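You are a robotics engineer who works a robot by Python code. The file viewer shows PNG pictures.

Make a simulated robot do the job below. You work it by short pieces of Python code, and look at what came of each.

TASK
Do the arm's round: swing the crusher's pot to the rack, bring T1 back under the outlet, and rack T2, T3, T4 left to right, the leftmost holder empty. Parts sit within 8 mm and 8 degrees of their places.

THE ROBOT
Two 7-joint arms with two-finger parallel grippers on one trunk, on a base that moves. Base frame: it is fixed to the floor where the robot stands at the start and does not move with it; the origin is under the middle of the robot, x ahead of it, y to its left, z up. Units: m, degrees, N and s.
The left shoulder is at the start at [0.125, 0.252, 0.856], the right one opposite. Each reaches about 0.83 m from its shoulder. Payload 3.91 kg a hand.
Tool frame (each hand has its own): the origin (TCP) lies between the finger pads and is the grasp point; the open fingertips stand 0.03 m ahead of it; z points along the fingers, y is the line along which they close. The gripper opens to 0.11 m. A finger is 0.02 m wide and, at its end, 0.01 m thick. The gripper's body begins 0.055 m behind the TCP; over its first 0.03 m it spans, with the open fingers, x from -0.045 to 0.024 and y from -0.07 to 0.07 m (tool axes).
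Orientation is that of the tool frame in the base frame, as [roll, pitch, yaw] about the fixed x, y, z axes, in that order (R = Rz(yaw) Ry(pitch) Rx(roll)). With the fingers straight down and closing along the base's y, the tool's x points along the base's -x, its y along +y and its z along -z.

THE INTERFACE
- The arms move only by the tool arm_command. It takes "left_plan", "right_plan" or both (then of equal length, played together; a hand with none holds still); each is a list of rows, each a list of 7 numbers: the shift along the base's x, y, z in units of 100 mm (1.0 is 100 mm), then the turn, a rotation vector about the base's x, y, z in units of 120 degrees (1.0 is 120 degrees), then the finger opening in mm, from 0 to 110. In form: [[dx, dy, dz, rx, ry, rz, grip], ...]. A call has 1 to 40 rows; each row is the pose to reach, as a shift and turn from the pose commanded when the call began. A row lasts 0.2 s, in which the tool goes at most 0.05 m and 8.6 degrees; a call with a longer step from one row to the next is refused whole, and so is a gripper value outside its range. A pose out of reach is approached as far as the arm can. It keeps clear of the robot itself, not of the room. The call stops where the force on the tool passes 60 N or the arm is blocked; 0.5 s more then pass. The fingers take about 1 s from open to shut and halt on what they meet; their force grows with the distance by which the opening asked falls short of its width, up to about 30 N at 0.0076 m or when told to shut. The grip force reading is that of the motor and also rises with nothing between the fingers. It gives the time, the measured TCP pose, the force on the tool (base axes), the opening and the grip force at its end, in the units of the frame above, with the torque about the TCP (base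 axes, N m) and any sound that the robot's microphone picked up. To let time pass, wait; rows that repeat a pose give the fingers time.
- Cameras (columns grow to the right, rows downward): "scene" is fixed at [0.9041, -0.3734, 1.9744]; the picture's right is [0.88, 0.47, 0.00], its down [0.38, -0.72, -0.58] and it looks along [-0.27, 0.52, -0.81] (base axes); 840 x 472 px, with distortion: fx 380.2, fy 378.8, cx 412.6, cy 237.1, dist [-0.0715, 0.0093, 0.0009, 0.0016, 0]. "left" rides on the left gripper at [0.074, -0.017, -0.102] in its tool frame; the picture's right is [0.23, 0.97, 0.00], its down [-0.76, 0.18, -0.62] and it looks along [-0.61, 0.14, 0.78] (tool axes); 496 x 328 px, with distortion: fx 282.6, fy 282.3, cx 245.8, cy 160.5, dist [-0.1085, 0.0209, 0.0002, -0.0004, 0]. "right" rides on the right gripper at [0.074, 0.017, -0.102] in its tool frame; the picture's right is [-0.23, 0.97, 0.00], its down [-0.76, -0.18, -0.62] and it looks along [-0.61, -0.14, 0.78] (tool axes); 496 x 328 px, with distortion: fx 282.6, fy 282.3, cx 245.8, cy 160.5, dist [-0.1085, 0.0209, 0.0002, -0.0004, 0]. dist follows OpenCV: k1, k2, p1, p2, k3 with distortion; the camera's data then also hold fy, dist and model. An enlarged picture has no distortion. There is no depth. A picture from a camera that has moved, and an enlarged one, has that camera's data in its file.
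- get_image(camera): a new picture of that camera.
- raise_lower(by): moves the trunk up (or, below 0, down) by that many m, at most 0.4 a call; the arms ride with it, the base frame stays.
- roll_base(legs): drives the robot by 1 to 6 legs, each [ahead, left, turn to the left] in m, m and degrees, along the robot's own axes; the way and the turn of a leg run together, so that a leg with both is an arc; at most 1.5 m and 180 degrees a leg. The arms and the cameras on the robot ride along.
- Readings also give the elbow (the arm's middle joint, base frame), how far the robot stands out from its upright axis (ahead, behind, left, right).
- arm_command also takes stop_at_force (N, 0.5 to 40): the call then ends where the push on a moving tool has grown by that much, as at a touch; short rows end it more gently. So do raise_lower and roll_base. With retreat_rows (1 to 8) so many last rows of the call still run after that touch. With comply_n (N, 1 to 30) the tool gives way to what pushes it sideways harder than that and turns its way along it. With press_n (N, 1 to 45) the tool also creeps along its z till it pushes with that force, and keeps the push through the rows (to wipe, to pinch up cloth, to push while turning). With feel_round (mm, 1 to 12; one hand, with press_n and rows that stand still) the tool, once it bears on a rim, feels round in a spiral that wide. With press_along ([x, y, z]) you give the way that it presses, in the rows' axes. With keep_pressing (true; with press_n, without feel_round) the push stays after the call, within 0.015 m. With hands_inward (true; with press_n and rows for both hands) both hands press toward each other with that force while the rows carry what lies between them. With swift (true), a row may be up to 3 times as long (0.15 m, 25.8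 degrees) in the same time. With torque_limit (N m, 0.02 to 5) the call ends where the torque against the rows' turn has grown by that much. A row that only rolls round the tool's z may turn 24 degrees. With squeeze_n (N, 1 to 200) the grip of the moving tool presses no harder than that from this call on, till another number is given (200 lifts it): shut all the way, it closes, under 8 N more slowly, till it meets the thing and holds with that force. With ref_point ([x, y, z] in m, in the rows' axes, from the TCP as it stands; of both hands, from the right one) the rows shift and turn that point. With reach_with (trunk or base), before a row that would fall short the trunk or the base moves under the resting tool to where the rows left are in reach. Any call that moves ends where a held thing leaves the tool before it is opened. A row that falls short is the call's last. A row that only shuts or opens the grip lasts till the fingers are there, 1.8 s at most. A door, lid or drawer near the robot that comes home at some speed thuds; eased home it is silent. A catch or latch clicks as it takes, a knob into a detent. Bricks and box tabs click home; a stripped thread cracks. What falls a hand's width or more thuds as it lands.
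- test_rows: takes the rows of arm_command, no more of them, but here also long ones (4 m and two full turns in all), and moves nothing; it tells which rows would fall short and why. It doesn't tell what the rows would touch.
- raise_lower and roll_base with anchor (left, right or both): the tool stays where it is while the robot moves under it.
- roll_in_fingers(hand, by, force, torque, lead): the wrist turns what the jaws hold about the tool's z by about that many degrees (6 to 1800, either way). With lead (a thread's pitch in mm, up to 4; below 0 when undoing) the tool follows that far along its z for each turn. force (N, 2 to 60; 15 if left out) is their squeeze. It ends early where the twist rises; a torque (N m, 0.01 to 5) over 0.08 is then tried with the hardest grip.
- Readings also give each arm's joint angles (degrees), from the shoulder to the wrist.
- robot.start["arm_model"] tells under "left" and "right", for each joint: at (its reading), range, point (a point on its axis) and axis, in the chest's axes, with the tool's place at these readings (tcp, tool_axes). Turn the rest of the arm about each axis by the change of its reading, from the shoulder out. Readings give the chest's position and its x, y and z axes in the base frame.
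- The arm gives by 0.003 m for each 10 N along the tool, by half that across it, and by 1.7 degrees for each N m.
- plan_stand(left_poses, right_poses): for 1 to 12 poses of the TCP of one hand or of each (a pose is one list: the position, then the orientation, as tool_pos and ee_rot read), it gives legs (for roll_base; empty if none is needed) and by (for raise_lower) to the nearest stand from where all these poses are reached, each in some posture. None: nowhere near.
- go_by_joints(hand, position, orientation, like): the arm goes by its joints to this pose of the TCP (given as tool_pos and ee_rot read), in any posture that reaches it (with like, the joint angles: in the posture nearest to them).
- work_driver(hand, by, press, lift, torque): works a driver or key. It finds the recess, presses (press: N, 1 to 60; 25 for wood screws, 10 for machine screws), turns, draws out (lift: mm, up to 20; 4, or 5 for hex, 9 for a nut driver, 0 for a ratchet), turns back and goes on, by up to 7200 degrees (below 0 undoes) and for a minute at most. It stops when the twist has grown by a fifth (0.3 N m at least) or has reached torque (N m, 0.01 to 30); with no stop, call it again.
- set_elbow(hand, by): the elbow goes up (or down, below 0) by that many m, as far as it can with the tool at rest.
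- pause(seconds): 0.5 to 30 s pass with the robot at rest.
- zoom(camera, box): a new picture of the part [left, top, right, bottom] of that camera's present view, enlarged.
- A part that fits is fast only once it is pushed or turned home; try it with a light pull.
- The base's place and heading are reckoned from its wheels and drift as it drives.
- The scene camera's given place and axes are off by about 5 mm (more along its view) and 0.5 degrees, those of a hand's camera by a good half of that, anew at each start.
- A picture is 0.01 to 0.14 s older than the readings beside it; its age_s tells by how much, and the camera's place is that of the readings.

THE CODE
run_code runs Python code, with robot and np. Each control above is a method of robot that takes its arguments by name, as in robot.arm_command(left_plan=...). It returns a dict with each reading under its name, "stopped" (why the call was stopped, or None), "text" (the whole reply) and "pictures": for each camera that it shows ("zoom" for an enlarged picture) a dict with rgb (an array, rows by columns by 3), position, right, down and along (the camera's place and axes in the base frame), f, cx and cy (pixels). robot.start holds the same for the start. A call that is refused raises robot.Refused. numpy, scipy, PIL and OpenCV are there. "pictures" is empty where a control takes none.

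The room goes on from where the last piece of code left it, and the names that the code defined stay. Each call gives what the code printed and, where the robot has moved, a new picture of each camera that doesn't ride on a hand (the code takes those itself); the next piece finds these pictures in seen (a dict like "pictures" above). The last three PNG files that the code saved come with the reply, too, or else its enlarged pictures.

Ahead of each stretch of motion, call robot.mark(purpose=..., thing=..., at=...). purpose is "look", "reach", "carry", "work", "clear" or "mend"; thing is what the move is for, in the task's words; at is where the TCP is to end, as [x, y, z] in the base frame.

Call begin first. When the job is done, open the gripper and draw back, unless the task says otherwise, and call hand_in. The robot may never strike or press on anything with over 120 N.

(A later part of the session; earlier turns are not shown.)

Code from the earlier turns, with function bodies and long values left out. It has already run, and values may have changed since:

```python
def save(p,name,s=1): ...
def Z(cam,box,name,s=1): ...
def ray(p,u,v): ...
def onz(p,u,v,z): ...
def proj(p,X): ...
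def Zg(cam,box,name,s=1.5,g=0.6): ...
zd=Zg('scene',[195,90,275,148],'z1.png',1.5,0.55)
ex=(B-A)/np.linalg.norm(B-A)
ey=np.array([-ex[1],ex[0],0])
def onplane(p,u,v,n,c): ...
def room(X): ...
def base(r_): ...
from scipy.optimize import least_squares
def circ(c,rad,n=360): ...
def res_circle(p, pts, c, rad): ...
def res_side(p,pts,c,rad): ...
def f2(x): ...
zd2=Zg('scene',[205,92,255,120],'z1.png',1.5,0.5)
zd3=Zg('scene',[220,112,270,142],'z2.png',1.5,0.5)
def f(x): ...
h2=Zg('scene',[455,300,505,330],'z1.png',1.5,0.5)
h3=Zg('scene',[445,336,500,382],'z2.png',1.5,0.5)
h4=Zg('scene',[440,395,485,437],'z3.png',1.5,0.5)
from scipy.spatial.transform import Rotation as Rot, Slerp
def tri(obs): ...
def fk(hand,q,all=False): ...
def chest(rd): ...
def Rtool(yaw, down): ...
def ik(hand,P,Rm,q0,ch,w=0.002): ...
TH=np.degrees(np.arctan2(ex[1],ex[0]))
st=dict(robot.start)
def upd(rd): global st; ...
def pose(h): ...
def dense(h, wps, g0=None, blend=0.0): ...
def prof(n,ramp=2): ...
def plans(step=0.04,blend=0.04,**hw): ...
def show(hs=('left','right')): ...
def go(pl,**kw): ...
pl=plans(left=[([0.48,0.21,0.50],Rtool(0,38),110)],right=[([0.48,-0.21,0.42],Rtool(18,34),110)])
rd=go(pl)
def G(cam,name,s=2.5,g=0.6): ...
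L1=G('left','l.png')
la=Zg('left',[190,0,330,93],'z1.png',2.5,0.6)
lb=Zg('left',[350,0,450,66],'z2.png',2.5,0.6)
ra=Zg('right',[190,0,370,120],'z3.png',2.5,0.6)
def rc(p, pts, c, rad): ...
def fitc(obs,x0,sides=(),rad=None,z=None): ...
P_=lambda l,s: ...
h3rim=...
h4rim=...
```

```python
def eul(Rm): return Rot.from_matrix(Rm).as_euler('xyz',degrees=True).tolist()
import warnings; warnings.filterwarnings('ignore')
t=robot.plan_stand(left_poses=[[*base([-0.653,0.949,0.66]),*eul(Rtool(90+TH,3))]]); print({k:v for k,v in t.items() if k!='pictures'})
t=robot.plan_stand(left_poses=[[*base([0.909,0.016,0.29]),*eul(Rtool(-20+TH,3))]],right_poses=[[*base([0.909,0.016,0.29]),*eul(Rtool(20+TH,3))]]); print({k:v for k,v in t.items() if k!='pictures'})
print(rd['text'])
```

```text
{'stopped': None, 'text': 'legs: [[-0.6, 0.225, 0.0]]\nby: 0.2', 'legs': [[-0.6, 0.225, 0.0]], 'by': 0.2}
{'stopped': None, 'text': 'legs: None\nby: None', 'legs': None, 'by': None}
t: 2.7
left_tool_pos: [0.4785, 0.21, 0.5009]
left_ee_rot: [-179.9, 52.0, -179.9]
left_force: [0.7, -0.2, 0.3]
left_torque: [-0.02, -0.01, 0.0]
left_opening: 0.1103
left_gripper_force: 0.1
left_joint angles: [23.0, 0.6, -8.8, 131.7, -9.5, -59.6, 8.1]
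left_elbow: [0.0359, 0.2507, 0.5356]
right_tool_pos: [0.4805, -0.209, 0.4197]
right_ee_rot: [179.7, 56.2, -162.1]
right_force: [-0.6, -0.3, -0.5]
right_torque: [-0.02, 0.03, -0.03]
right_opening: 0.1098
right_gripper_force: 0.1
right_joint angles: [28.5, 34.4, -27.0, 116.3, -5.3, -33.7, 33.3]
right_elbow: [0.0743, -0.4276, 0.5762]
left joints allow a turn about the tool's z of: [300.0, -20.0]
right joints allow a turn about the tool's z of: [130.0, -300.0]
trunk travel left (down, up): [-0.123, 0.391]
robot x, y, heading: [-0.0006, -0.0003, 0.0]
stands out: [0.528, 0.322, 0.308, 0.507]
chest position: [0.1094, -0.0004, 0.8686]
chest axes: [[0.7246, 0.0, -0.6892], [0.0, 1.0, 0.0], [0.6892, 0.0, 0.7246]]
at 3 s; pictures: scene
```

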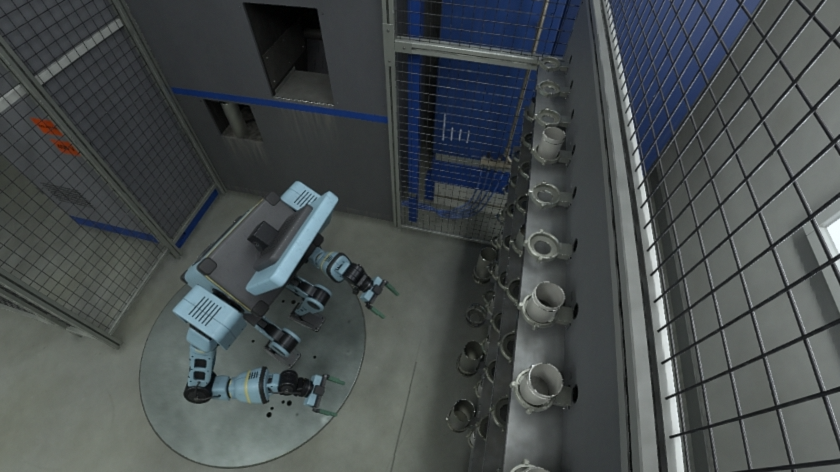

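```python
def leg_to(xr,yr,hr):
    x,y,h=st['robot x, y, heading']; d=base([xr,yr,0])[:2]-[x,y]; th=np.radians((hr+TH-h+180)%360-180)
    a=-np.radians(h)-th/2; k=1 if abs(th)<1e-6 else (th/2)/np.sin(th/2)
    v=k*np.array([[np.cos(a),-np.sin(a)],[np.sin(a),np.cos(a)]])@d
    return [float(v[0]),float(v[1]),float(np.degrees(th))]
def arc(leg,n=6,start=None):
    x,y,h=start or st['robot x, y, heading']; out=[]
    for f_ in np.linspace(0,1,n+1)[1:]:
        th=np.radians(leg[2])*f_; a=np.radians(h)+th/2; k=1 if abs(th)<1e-6 else np.sin(th/2)/(th/2)
        d=k*f_*np.array([[np.cos(a),-np.sin(a)],[np.sin(a),np.cos(a)]])@np.array(leg[:2])
        out.append([*room([x+d[0],y+d[1],0])[:2],h+np.degrees(th)-TH])
    return np.array(out)
lg=leg_to(-0.43,0.17,90); print(lg); print(arc(lg))
half=[v/2 for v in lg]; exp=arc(half)[-1]
robot.mark(purpose='reach',thing="crusher's pot",at=base([-0.64,0.65,0.50]).tolist())
upd(robot.roll_base(legs=[half]))
got=room([*st['robot x, y, heading'][:2],0])[:2]; print(exp,got,st['stopped'])
if np.linalg.norm(got-exp[:2])<0.04 and st['stopped'] is None:
    upd(robot.roll_base(legs=[leg_to(-0.43,0.17,90)]))
show()
L2=G('left','l.png'); R2=G('right','r.png')
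```

```text
[-0.2708955121875656, 0.4584294209585286, 104.3945225225628]
[[-0.0379  0.0801  3.0046]
 [-0.0973  0.1455 20.4037]
 [-0.1737  0.1901 37.8027]
 [-0.2598  0.2099 55.2018]
 [-0.348   0.2029 72.6009]
 [-0.43    0.17   90.    ]]
[-0.1737  0.1901 37.8027] [-0.1687  0.1815] None
t 8.6 stopped None base [-0.4514, 0.0652, 105.0] room [-0.421  0.175] 90.6 out [0.529, 0.322, 0.308, 0.506] chest [-0.4785, 0.1723, 0.8692] [-0.123, 0.391]
left [-0.7754  0.4754  0.5005] room [-0.6329  0.6532  0.5005] yaw(room) 90.4 down 38.0 roll -0.1 F [0.5, -0.4, 0.3] T [-0.04, 0.03, 0.01] open 0.1103 0.1 
    q [22.9, 0.6, -8.9, 131.7, -9.6, -59.6, 8.1] elbow [-0.669  0.209  0.532]
right [-0.3698  0.5836  0.4203] room [-0.2131  0.6572  0.4203] yaw(room) 108.6 down 33.9 roll 0.1 F [0.1, -0.2, -0.2] T [-0.03, 0.01, 0.0] open 0.1098 0.0 
    q [28.6, 34.3, -27.0, 116.4, -5.4, -34.0, 33.3] elbow [0.01  0.258 0.577]
at 9 s; pictures: scene, l.png, r.png
```

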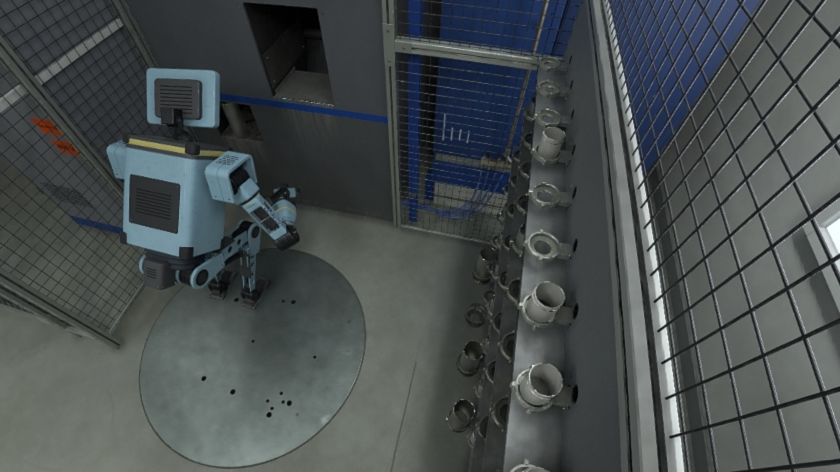

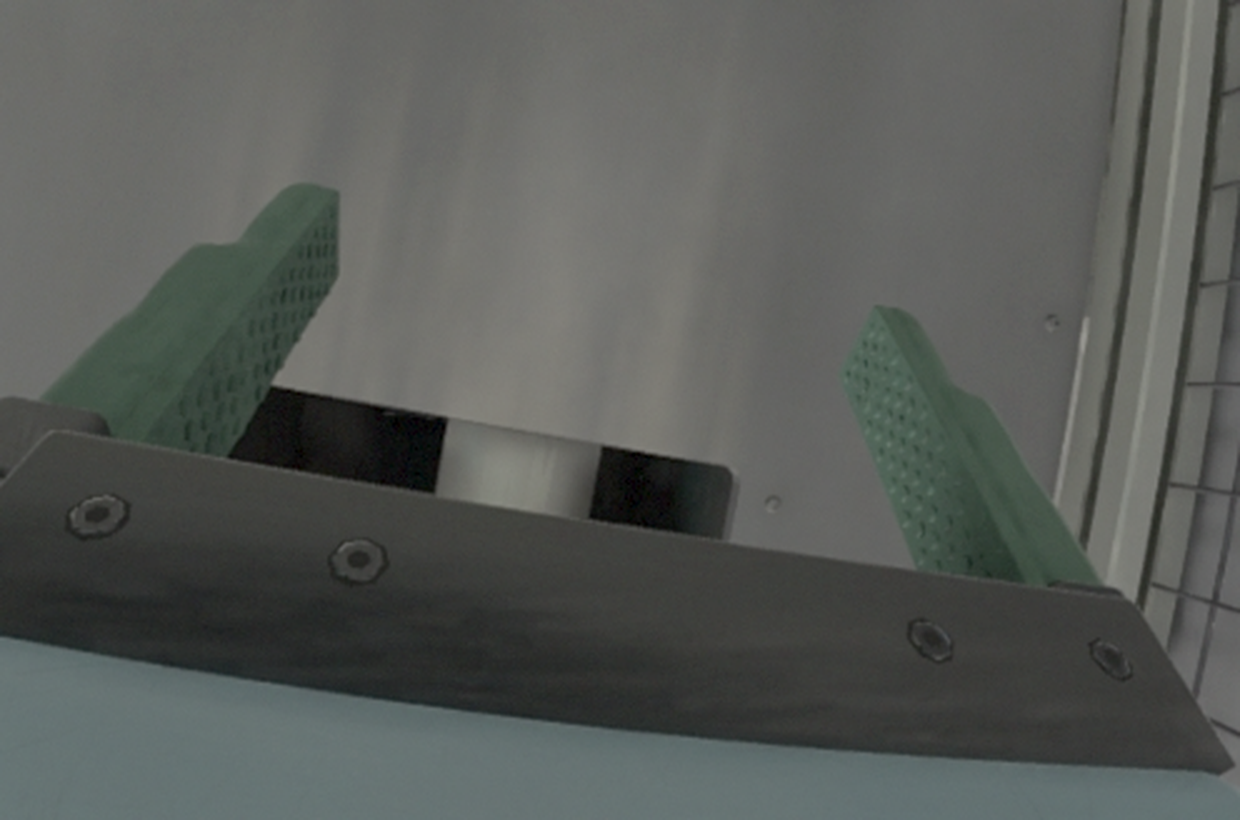

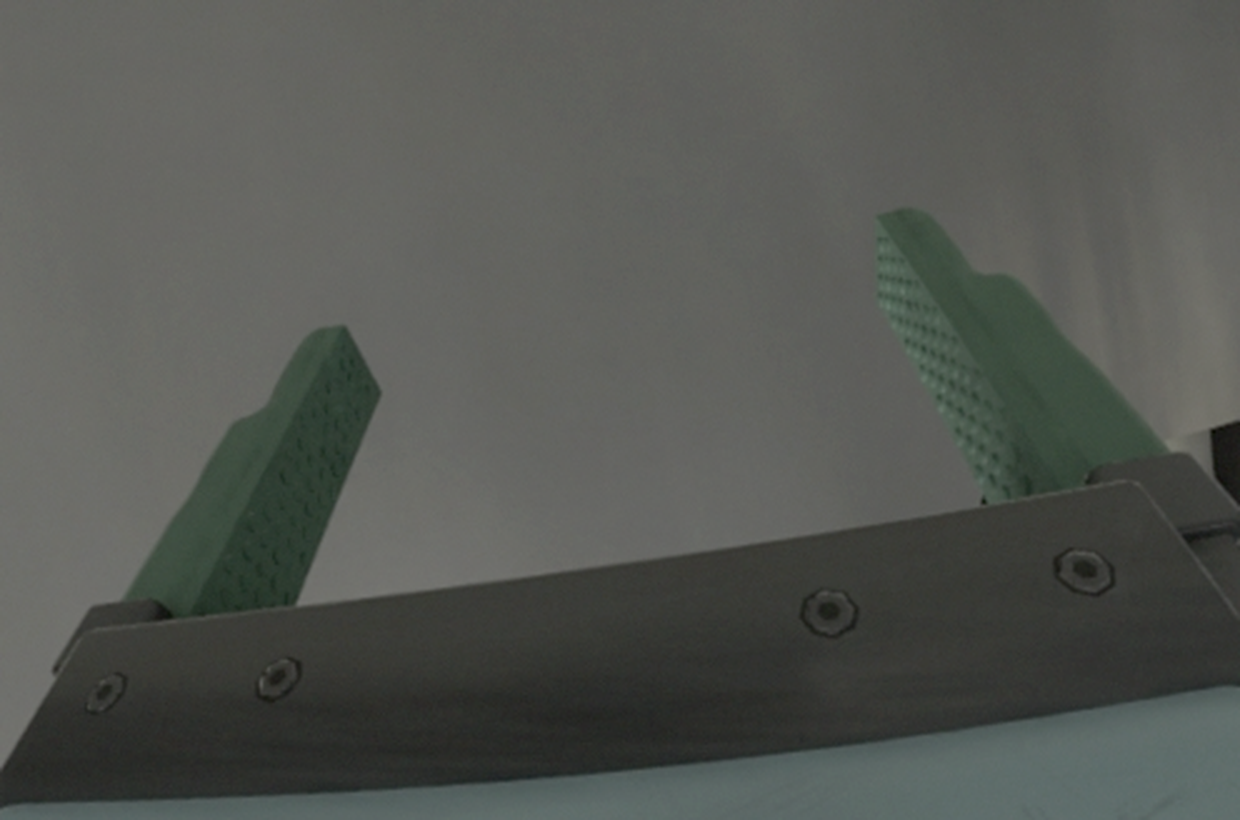

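```python
c0=Zg('left',[150,130,330,240],'z1.png',2.5,0.6)
W=base([-0.648,0.70,0.67])
pl=plans(left=[(W,Rtool(90+TH,31),110)]); print(robot.test_rows(**pl)['text'])
q,e,er,el=ik('left',W,Rtool(90+TH,31),np.array(st['left_joint angles']),chest(st)); print(q,e,er)
```

```text
every row is in reach
[ 47.1572   1.2481  -7.0407 144.      -4.7447 -88.7457   4.9403] 0.000509171004033562 0.02930140232066968
at 9 s; pictures: scene, z1.png
```

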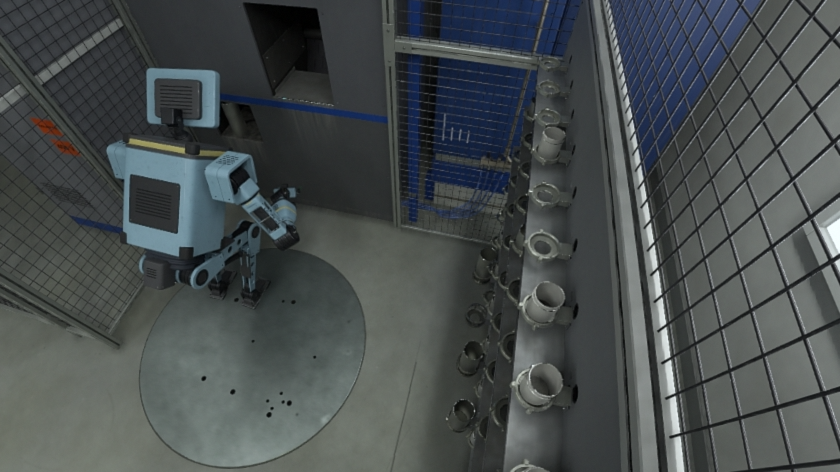

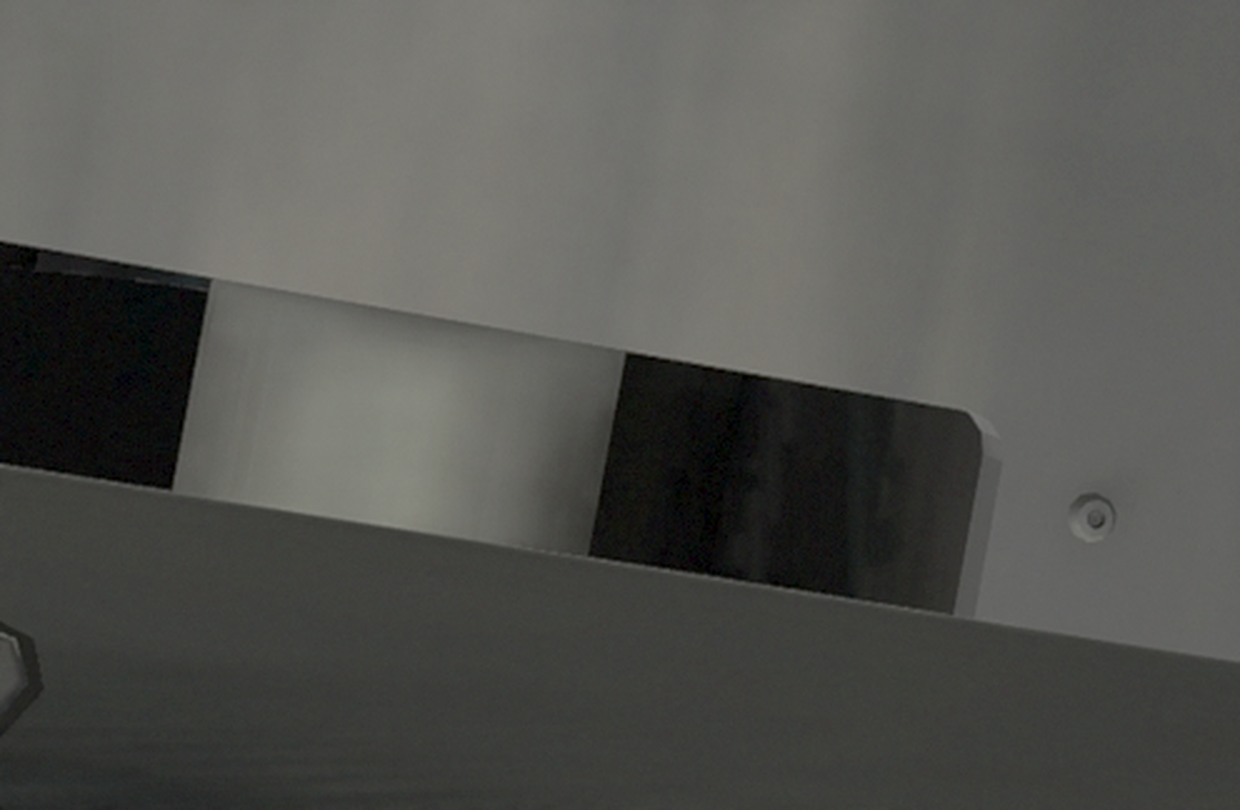

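```python
W=base([-0.648,0.71,0.645])
robot.mark(purpose='reach',thing="crusher's pot",at=W.tolist())
go(plans(left=[(W,Rtool(90+TH,29),110)])); show(['left'])
L3=G('left','l.png',2.5,0.5)
c1=Zg('left',[60,0,340,185],'z1.png',3,0.45)
```

```text
{"left joints allow a turn about the tool's z of": [300.0, -30.0]}
t 10.1 stopped None base [-0.4517, 0.0649, 105.0] room [-0.421  0.175] 90.6 out [0.568, 0.322, 0.309, 0.506] chest [-0.4789, 0.1721, 0.8692] [-0.123, 0.391]
left [-0.8039  0.5271  0.6445] room [-0.6476  0.7104  0.6445] yaw(room) 89.9 down 29.0 roll -0.1 F [0.0, 0.4, 0.5] T [-0.02, 0.02, 0.0] open 0.1103 0.1 
    q [42.7, 0.8, -6.3, 140.3, -4.8, -78.6, 4.5] elbow [-0.675  0.322  0.523]
at 10 s; pictures: scene, l.png, z1.png
```

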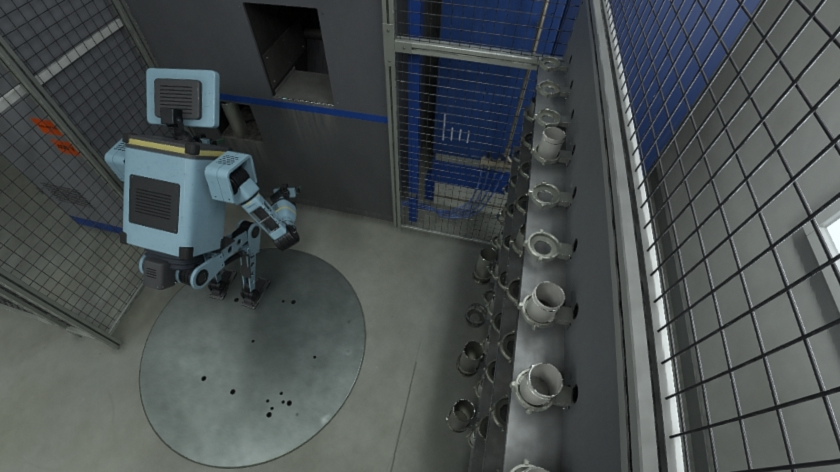

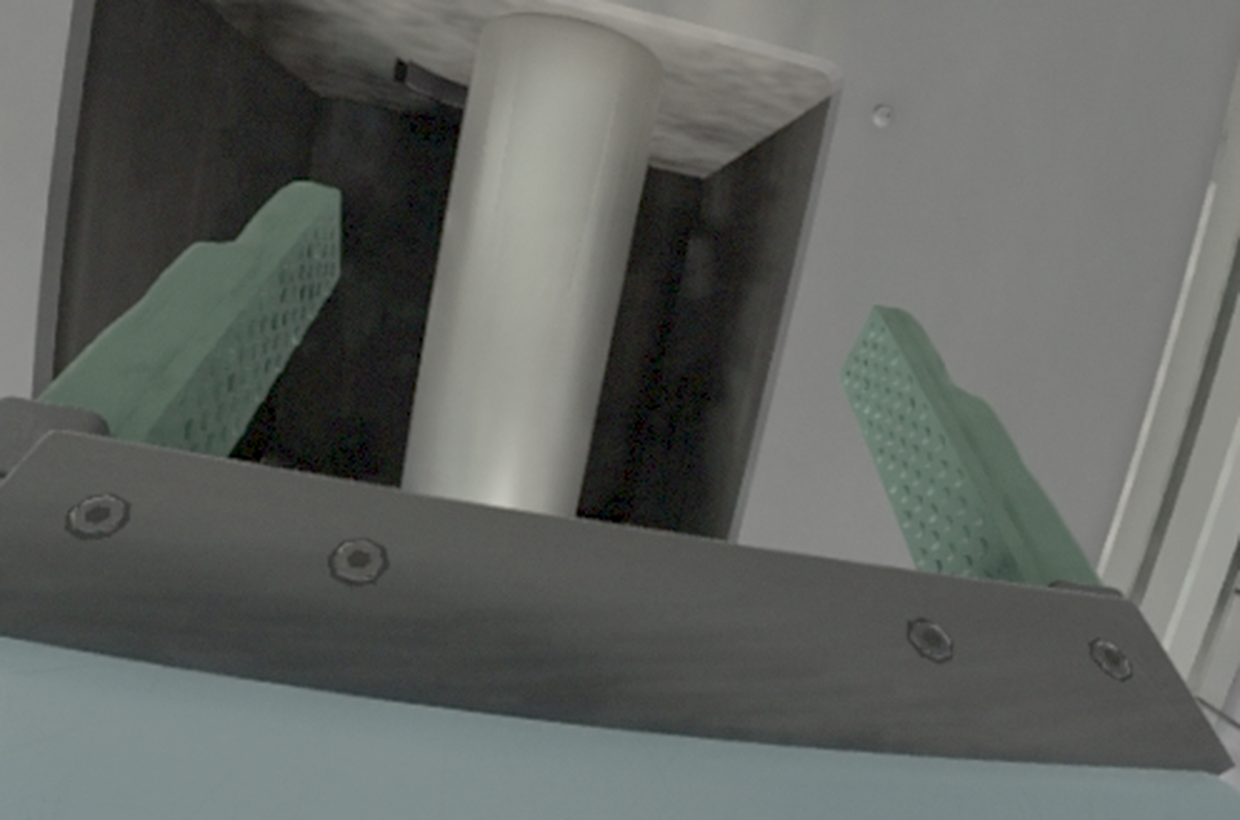

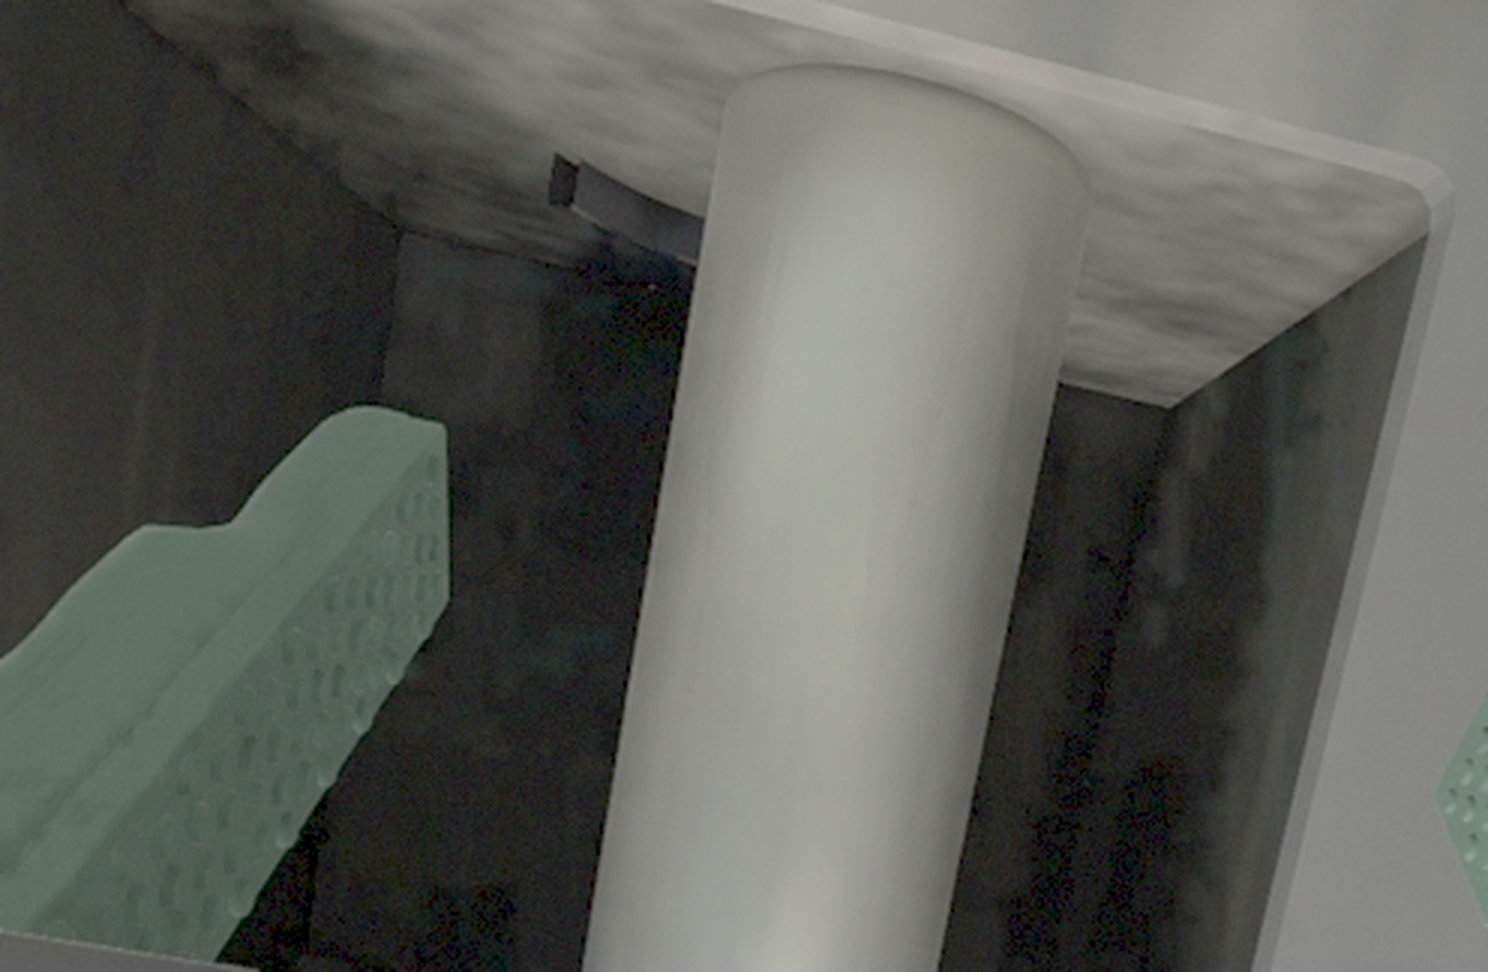

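```python
c2=Zg('left',[300,5,390,65],'z1.png',2.5,0.6)
c3=Zg('left',[140,5,220,58],'z2.png',2.5,0.45)
X,e=tri([(c0,1094/2.5,518/2.5),(L3,882.5/2.5-0.3,115.5/2.5-0.3)]); print('rivet',room(X),e)
print('rivet scene',room(onplane(zd,424/1.5,537/1.5,ey,0.884)))
sides=[(c0,P_([(210,285),(174,485),(626,356),(590,552)],2.5)),(c1,P_([(700,250),(650,560),(585,965),(1058,390),(1000,680),(940,965)],3))]
botp=P_([(735,88),(770,69),(830,63),(900,74),(980,100),(1050,137),(1085,175)],3)
fitc([(c1,botp)],[*base([-0.65,0.95,0.522]),0.0423],sides,rad=0.0423)
fitc([(c1,botp)],[*base([-0.65,0.95,0.522]),0.0423],sides)
```

```text
rivet [-0.7492  0.8515  0.5418] [0.0007509660784079175, 0.0007509660784082145]
rivet scene [-0.7787  0.884   0.5359]
room [-0.6288  0.9189  0.5283] r 0.0423 rms 0.0007 max 0.0020
room [-0.6287  0.9111  0.5307] r 0.0413 rms 0.0007 max 0.0019
at 10 s; pictures: z1.png, z2.png
```

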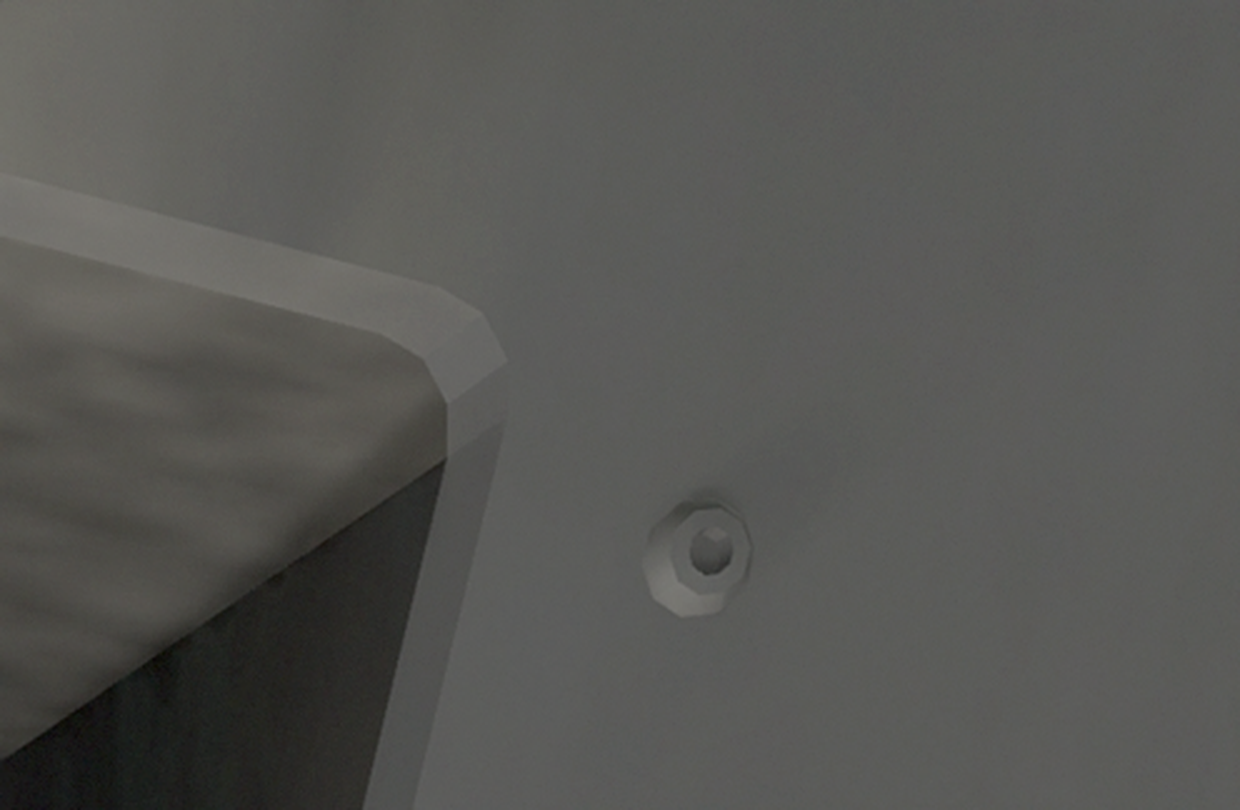

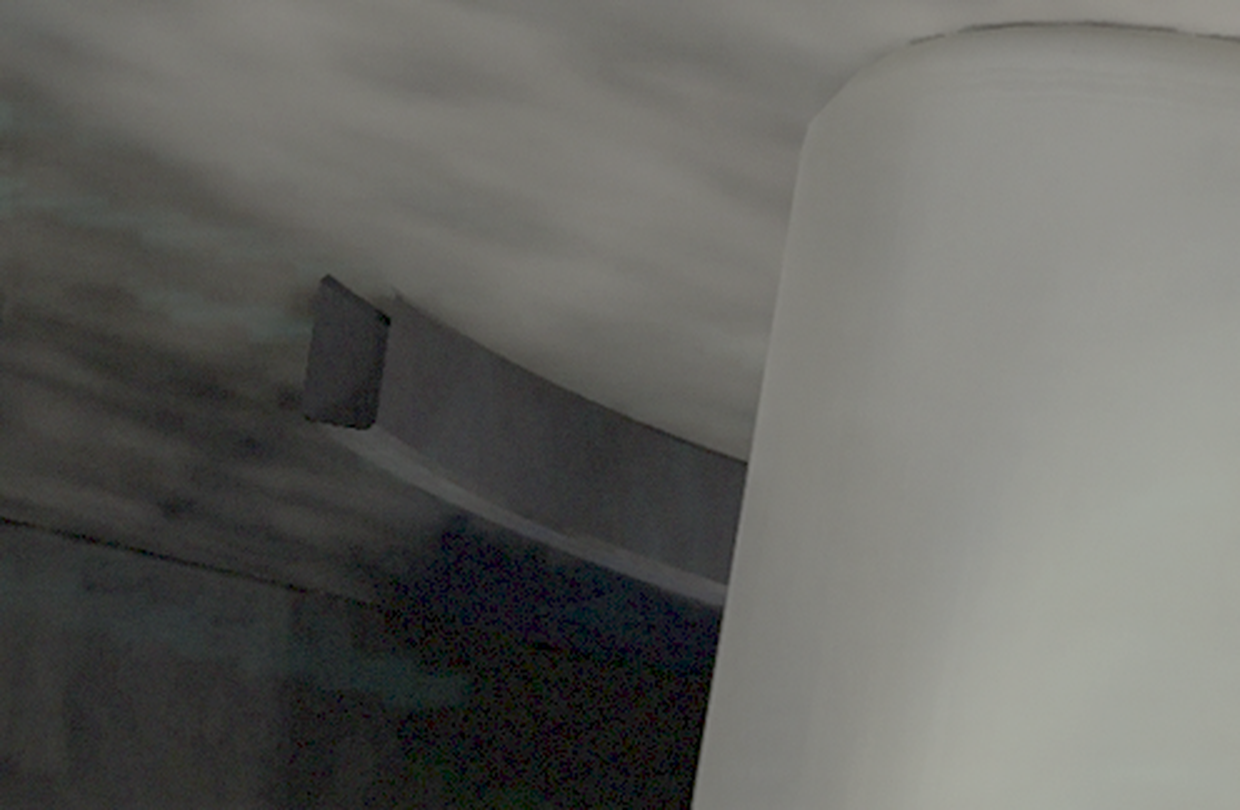

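```python
W=base([-0.629,0.745,0.675])
robot.mark(purpose='reach',thing="crusher's pot",at=W.tolist())
go(plans(left=[(W,Rtool(90+TH,5),110)])); show(['left'])
L4=G('left','l.png',2.5,0.5)
c4=Zg('left',[60,40,340,225],'z1.png',3,0.45)
```

```text
{"left joints allow a turn about the tool's z of": [300.0, -30.0]}
t 11.6 stopped None base [-0.4517, 0.0649, 105.0] room [-0.421  0.175] 90.6 out [0.601, 0.322, 0.308, 0.506] chest [-0.4789, 0.1721, 0.8692] [-0.123, 0.391]
left [-0.7953  0.5641  0.6743] room [-0.6301  0.7441  0.6743] yaw(room) 90.1 down 5.1 roll 0.4 F [-0.2, 0.1, -0.1] T [0.0, -0.02, 0.02] open 0.1103 0.1 
    q [38.5, -0.9, -9.0, 133.6, -12.5, -44.2, 7.7] elbow [-0.664  0.299  0.521]
at 12 s; pictures: scene, l.png, z1.png
```

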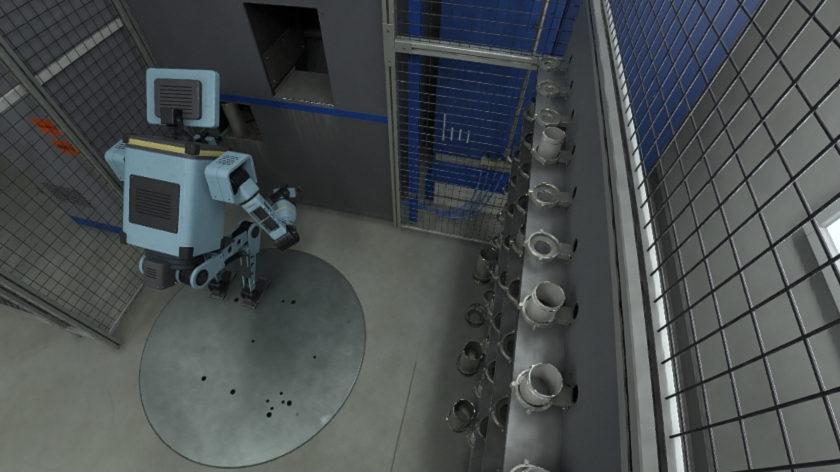

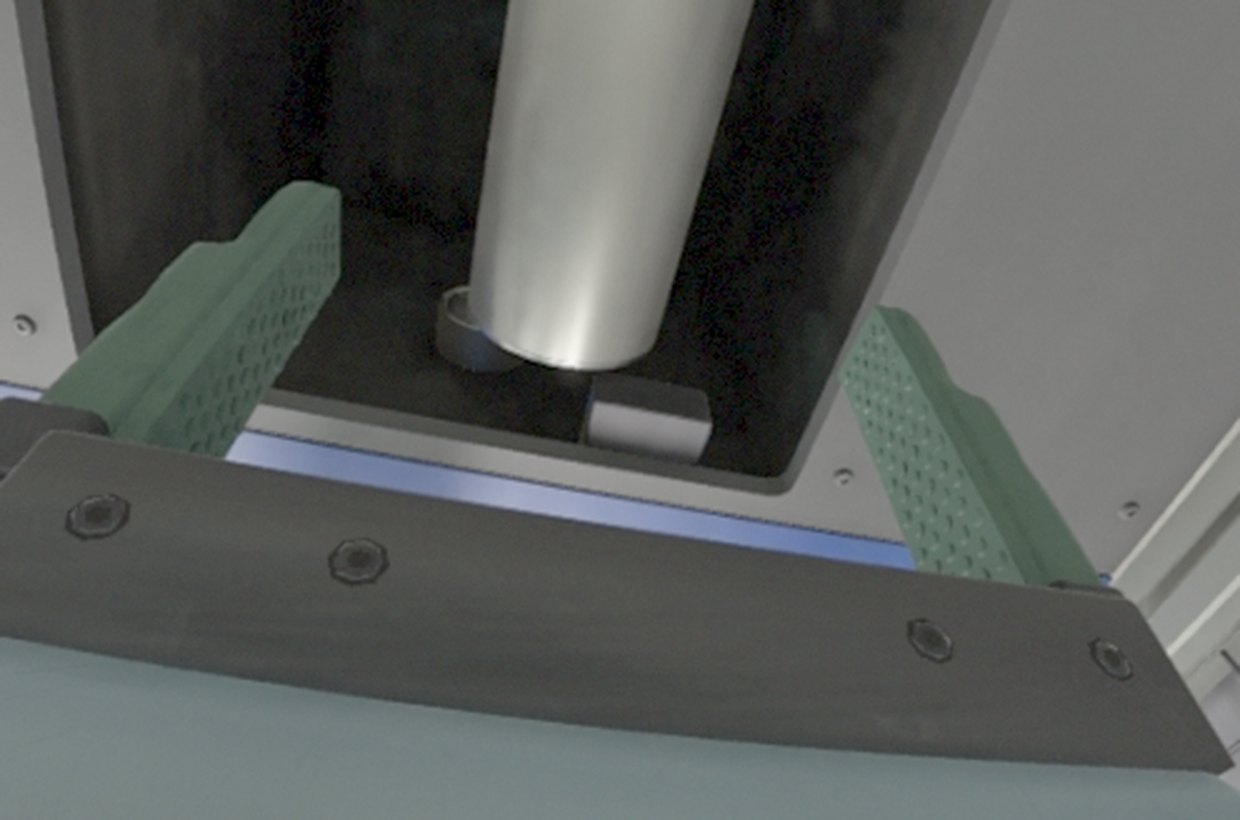

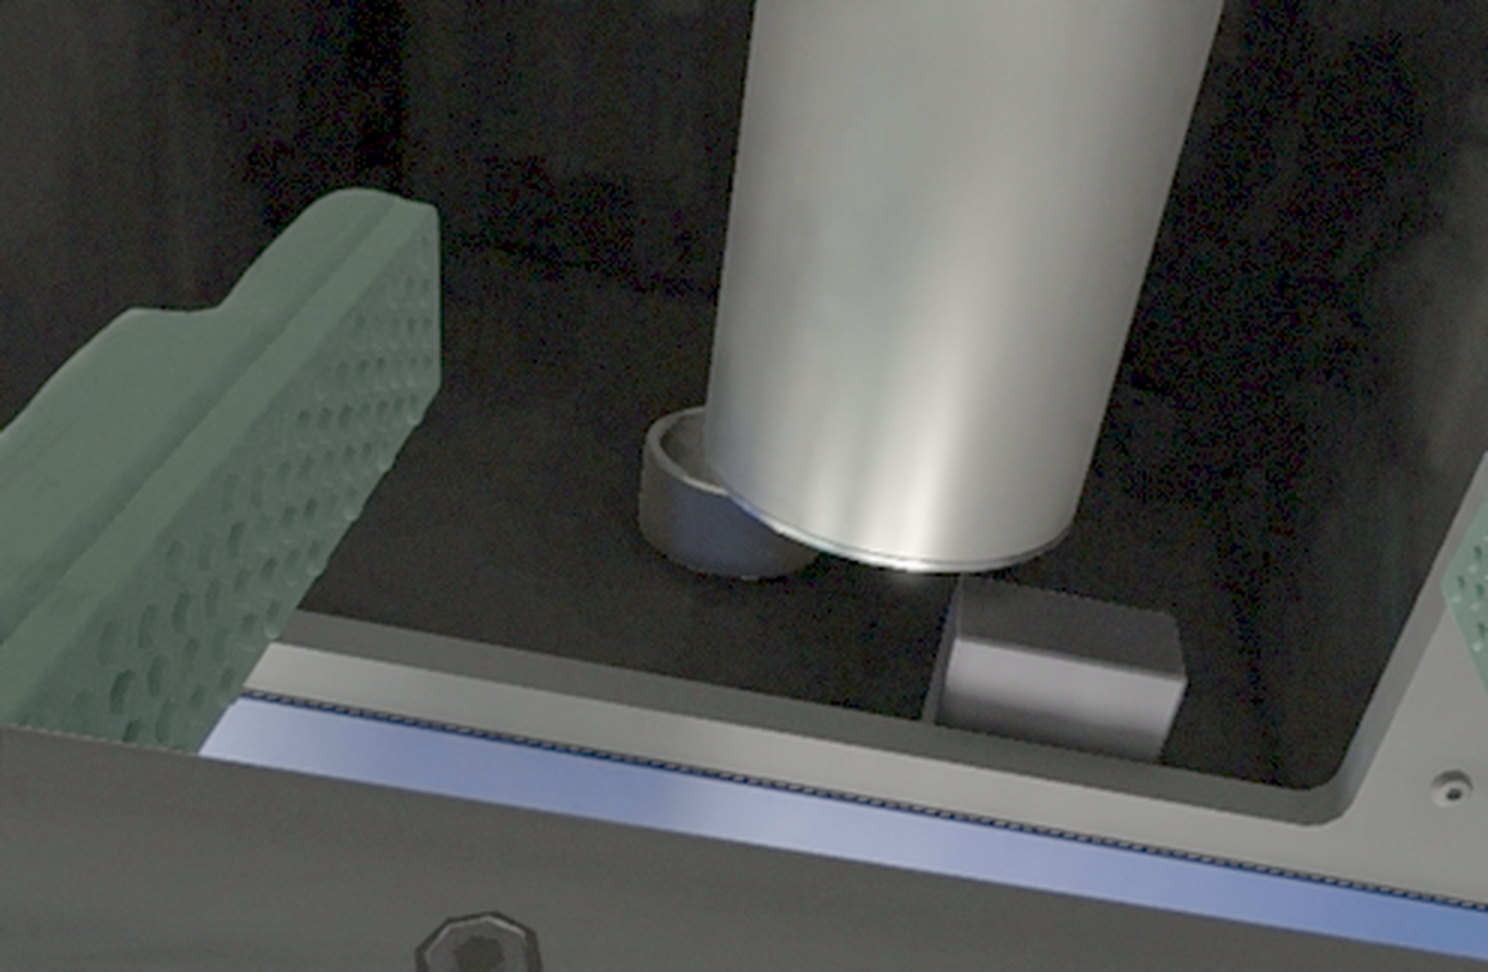

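```python
c5=Zg('left',[160,100,300,193],'z1.png',3,0.45)
sides+= [(c4,P_([(755,10),(730,230),(706,420),(1220,10),(1140,290),(1080,500)],3))]
rimp=P_([(708,465),(745,512),(820,551),(910,571),(990,569),(1045,551),(1072,522)],3)
fitc([(c4,rimp)],[*base([-0.63,0.92,0.75]),0.0423],sides)
fitc([(c4,rimp)],[*base([-0.63,0.92,0.75]),0.0423],sides,rad=0.0423)
fitc([(c1,botp)],[*base([-0.63,0.92,0.52]),0.0423],sides)
X,e=tri([(c0,1096/2.5,519/2.5),(c2,711/2.5,550/2.5)]); print('rivet',room(X),e)
for yw in (0.853,0.858):
    print(yw,[room(onplane(p,u,v,ey,yw)) for p,u,v in [(c4,1454/3,791/3),(L4,24/2.5,325/2.5),(c2,711/2.5,550/2.5),(c4,1300/3,825/3),(c4,270/3,643/3),(c2,440/2.5,287/2.5),(c2,0,174/2.5)]])
print('scene rivets',[room(onplane(zd,u/1.5,v/1.5,ey,0.882)) for u,v in [(213,135),(856,240),(424,537),(1017,639)]])
for dy in (0.01,0.02,0.03,0.04):
    print(dy,'hand',room(onplane(c4,955/3,640/3,ey,0.857+dy)),room(onplane(c4,1186/3,680/3,ey,0.857+dy)),'scene',room(onplane(zd2,385/1.5,275/1.5,ey,0.884+dy)),room(onplane(zd2,213/1.5,247/1.5,ey,0.884+dy)))
```

```text
room [-0.6289  0.9176  0.7536] r 0.0422 rms 0.0003 max 0.0005
room [-0.629   0.9186  0.7541] r 0.0423 rms 0.0003 max 0.0005
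room [-0.6287  0.9126  0.5302] r 0.0414 rms 0.0006 max 0.0019
rivet [-0.7491  0.8494  0.5417] [0.0003706758295631189, 0.0003706758295631797]
0.853 [array([-0.7507,  0.853 ,  0.7688]), array([-0.433 ,  0.853 ,  0.7626]), array([-0.7503,  0.853 ,  0.5406]), array([-0.7228,  0.853 ,  0.7839]), array([-0.5191,  0.853 ,  0.7801]), array([-0.7236,  0.853 ,  0.527 ]), array([-0.6876,  0.853 ,  0.5274])]
0.858 [array([-0.7538,  0.858 ,  0.7725]), array([-0.4288,  0.858 ,  0.7661]), array([-0.7526,  0.858 ,  0.5389]), array([-0.7253,  0.858 ,  0.7879]), array([-0.5169,  0.858 ,  0.784 ]), array([-0.7253,  0.858 ,  0.5251]), array([-0.6887,  0.858 ,  0.5255])]
scene rivets [array([-0.7754,  0.882 ,  0.7707]), array([-0.4462,  0.882 ,  0.7682]), array([-0.7766,  0.882 ,  0.5379]), array([-0.4459,  0.882 ,  0.5369])]
0.01 hand [-0.6453  0.867   0.7626] [-0.6935  0.867   0.7625] scene [-0.6668  0.894   0.7669] [-0.7149  0.894   0.7673]
0.02 hand [-0.6466  0.877   0.7691] [-0.6969  0.877   0.7691] scene [-0.6765  0.904   0.7588] [-0.7251  0.904   0.7591]
0.03 hand [-0.648   0.887   0.7757] [-0.7004  0.887   0.7756] scene [-0.6863  0.914   0.7506] [-0.7352  0.914   0.751 ]
0.04 hand [-0.6493  0.897   0.7822] [-0.7038  0.897   0.7822] scene [-0.6961  0.924   0.7424] [-0.7453  0.924   0.7428]
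at 12 s; pictures: z1.png
```

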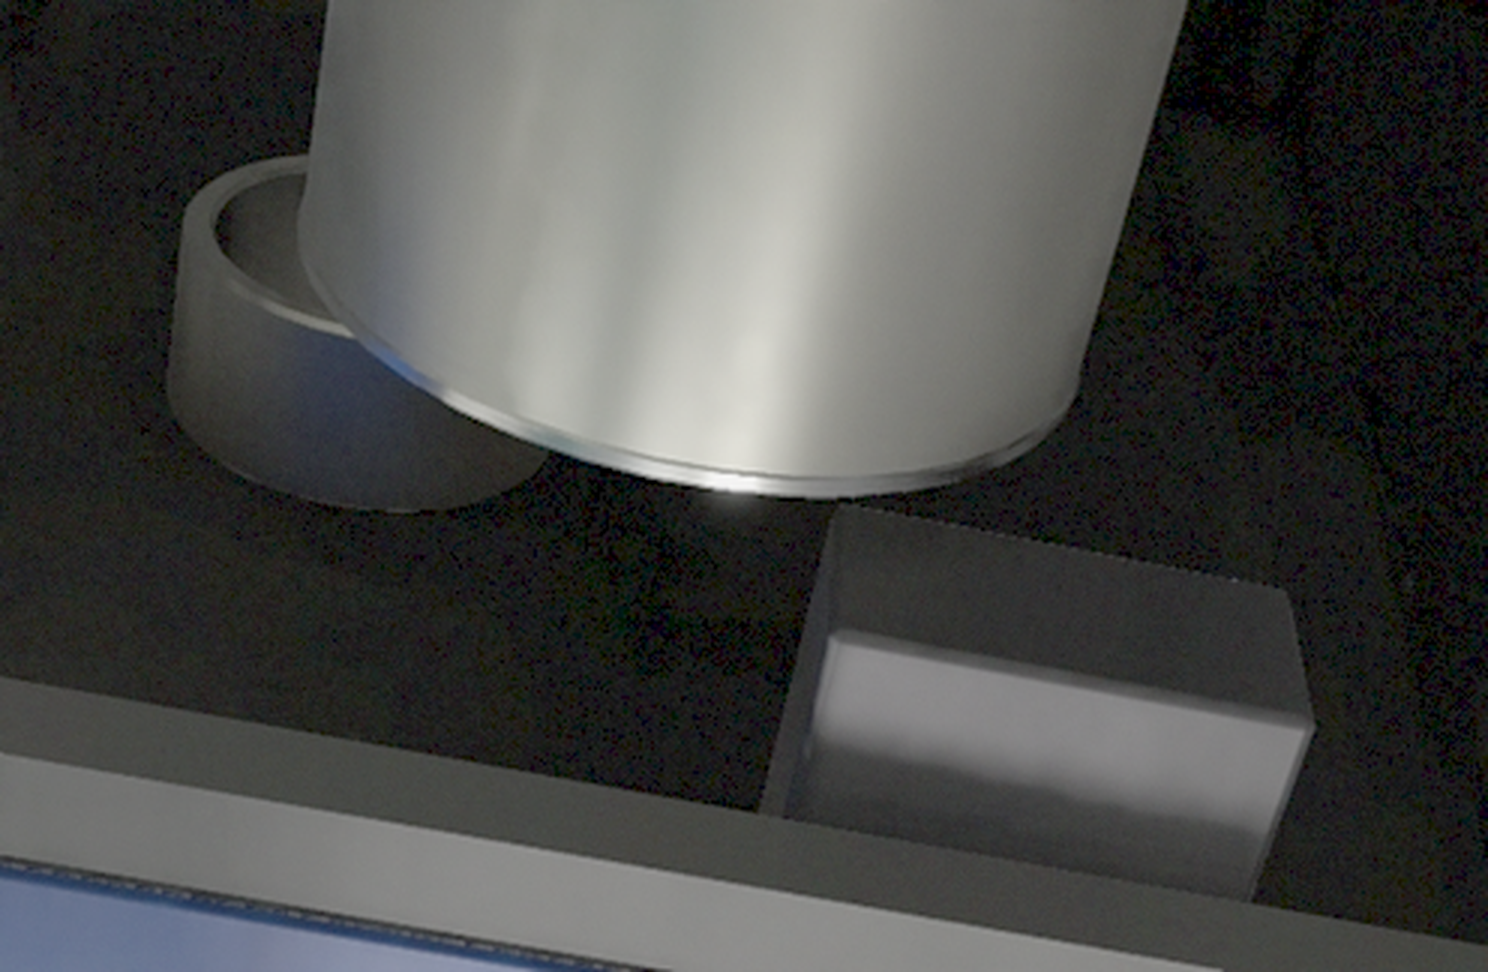

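```python
olow=P_([(305,155),(250,163),(200,190),(184,225),(210,277),(270,316),(345,338)],3)
otop=P_([(167,385),(190,437),(250,482),(330,507),(410,513),(490,497),(540,463)],3)
for rad in (0.028,0.03,0.032):
    print(rad); fitc([(c5,olow)],[*base([-0.59,0.98,0.765]),0.03],rad=rad); fitc([(c5,otop)],[*base([-0.59,0.98,0.79]),0.03],rad=rad)
for u,v in [(328,274),(398,294),(500,353),(600,405),(680,437),(745,461)]: print('arc',room(onz(c3,u/2.5,v/2.5,0.527)))
for u,v in [(400,233),(1170,408),(130,8),(1425,235)]: print('floor',room(onz(c1,u/3,v/3,0.527)))
arcS=P_([(657,290),(700,265),(760,243),(810,234),(863,232)],1.5)
fitc([(zd3,arcS)],[*base([-0.611,1.0,0.522]),0.055],z=0.522)
Wp=base([-0.629,0.917,0.688])
pl=plans(step=0.03,left=[(base([-0.629,0.80,0.688]),Rtool(90+TH,5),110),(Wp,None,110)]); print(robot.test_rows(**pl)['text'])
```

```text
0.028
room [-0.6146  0.6414  0.5992] r 0.0280 rms 0.0003 max 0.0004
room [-0.6155  0.6435  0.5983] r 0.0280 rms 0.0002 max 0.0003
0.03
room [-0.6147  0.6419  0.5984] r 0.0300 rms 0.0003 max 0.0004
room [-0.6156  0.644   0.5974] r 0.0300 rms 0.0002 max 0.0003
0.032
room [-0.6147  0.6423  0.5975] r 0.0320 rms 0.0003 max 0.0004
room [-0.6157  0.6445  0.5965] r 0.0320 rms 0.0002 max 0.0003
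arc [-0.5337  0.9964  0.527 ]
arc [-0.5402  0.9973  0.527 ]
arc [-0.548   1.0099  0.527 ]
arc [-0.5565  1.0207  0.527 ]
arc [-0.5642  1.0258  0.527 ]
arc [-0.5707  1.0292  0.527 ]
floor [-0.4408  1.1668  0.527 ]
floor [-0.7466  1.1534  0.527 ]
floor [-0.4404  0.9634  0.527 ]
floor [-0.7403  0.8913  0.527 ]
room [-0.6111  1.0088  0.522 ] r 0.0566 rms 0.0000 max 0.0001
every row is in reach
at 12 s; pictures: scene
```

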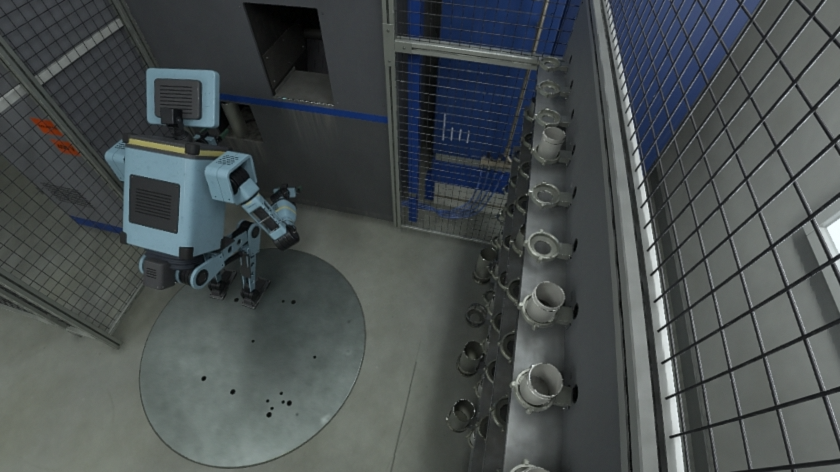

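```python
def rc(p,pts,c,rad,dist=None):
    uv=proj(p,circ(c,rad,1440)); dist=dist or np.linalg.norm(np.array(c)-p['position']); out=[]
    for q in pts:
        i=np.argmin(((uv-q)**2).sum(1)); t=uv[(i+1)%len(uv)]-uv[i-1]; t/=np.linalg.norm(t)
        out.append(((q-uv[i])[0]*t[1]-(q-uv[i])[1]*t[0])*dist/p['f'])
    return out
def fitc(obs,x0,sides=(),rad=None,z=None):
    def un(x): return np.array([x[0],x[1],x[2] if z is None else z]),(x[3] if rad is None else rad)
    def f(x):
        c,r_=un(x); o=[]
        for p,pts in obs: o+=rc(p,pts,c,r_,np.linalg.norm(np.array(x0[:3])-p['position']))
        for p,pts in sides: o+=res_side(p,pts,c,r_)
        return o+list(1e-5*(x-np.array(x0)))
    s=least_squares(f,x0,method='lm'); c,r_=un(s.x); F=s.fun[:-4]
    print('room',room(c).round(4),'r %.4f'%r_,'rms %.4f max %.4f'%(np.sqrt(np.mean(F**2)),np.abs(F).max())); return c,r_
for rad in (0.028,0.03,0.032):
    print(rad); fitc([(c5,olow)],[*base([-0.59,0.98,0.765]),0.03],rad=rad); fitc([(c5,otop)],[*base([-0.59,0.98,0.79]),0.03],rad=rad)
Wp=base([-0.629,0.914,0.688])
robot.mark(purpose='reach',thing="crusher's pot",at=Wp.tolist())
go(plans(step=0.025,left=[(base([-0.629,0.80,0.688]),Rtool(90+TH,5),110),(Wp,None,110)])); show(['left'])
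L5=G('left','l.png',2.5,0.6)
```

```text
0.028
room [-0.6374  0.2714  0.4231] r 0.0280 rms 0.0001 max 0.0002
room [-0.5887  1.0161  0.8341] r 0.0280 rms 0.0002 max 0.0003
0.03
room [-0.6391  0.2454  0.4097] r 0.0300 rms 0.0001 max 0.0002
room [-0.5869  1.0433  0.85  ] r 0.0300 rms 0.0002 max 0.0003
0.032
room [-0.6407  0.2194  0.3963] r 0.0320 rms 0.0001 max 0.0002
room [-0.5851  1.0704  0.866 ] r 0.0320 rms 0.0002 max 0.0003
{"left joints allow a turn about the tool's z of": [310.0, -40.0]}
t 14.0 stopped None base [-0.4517, 0.0649, 105.0] room [-0.421  0.175] 90.6 out [0.772, 0.322, 0.309, 0.506] chest [-0.4789, 0.1722, 0.8692] [-0.123, 0.391]
left [-0.8356  0.7292  0.6884] room [-0.6281  0.914   0.6884] yaw(room) 90.2 down 4.8 roll -0.1 F [0.5, -0.2, 0.2] T [-0.02, -0.02, -0.01] open 0.1103 0.1 
    q [66.2, -2.2, -6.1, 100.6, -9.6, -38.6, 8.5] elbow [-0.656  0.454  0.56 ]
at 14 s; pictures: scene, l.png
```

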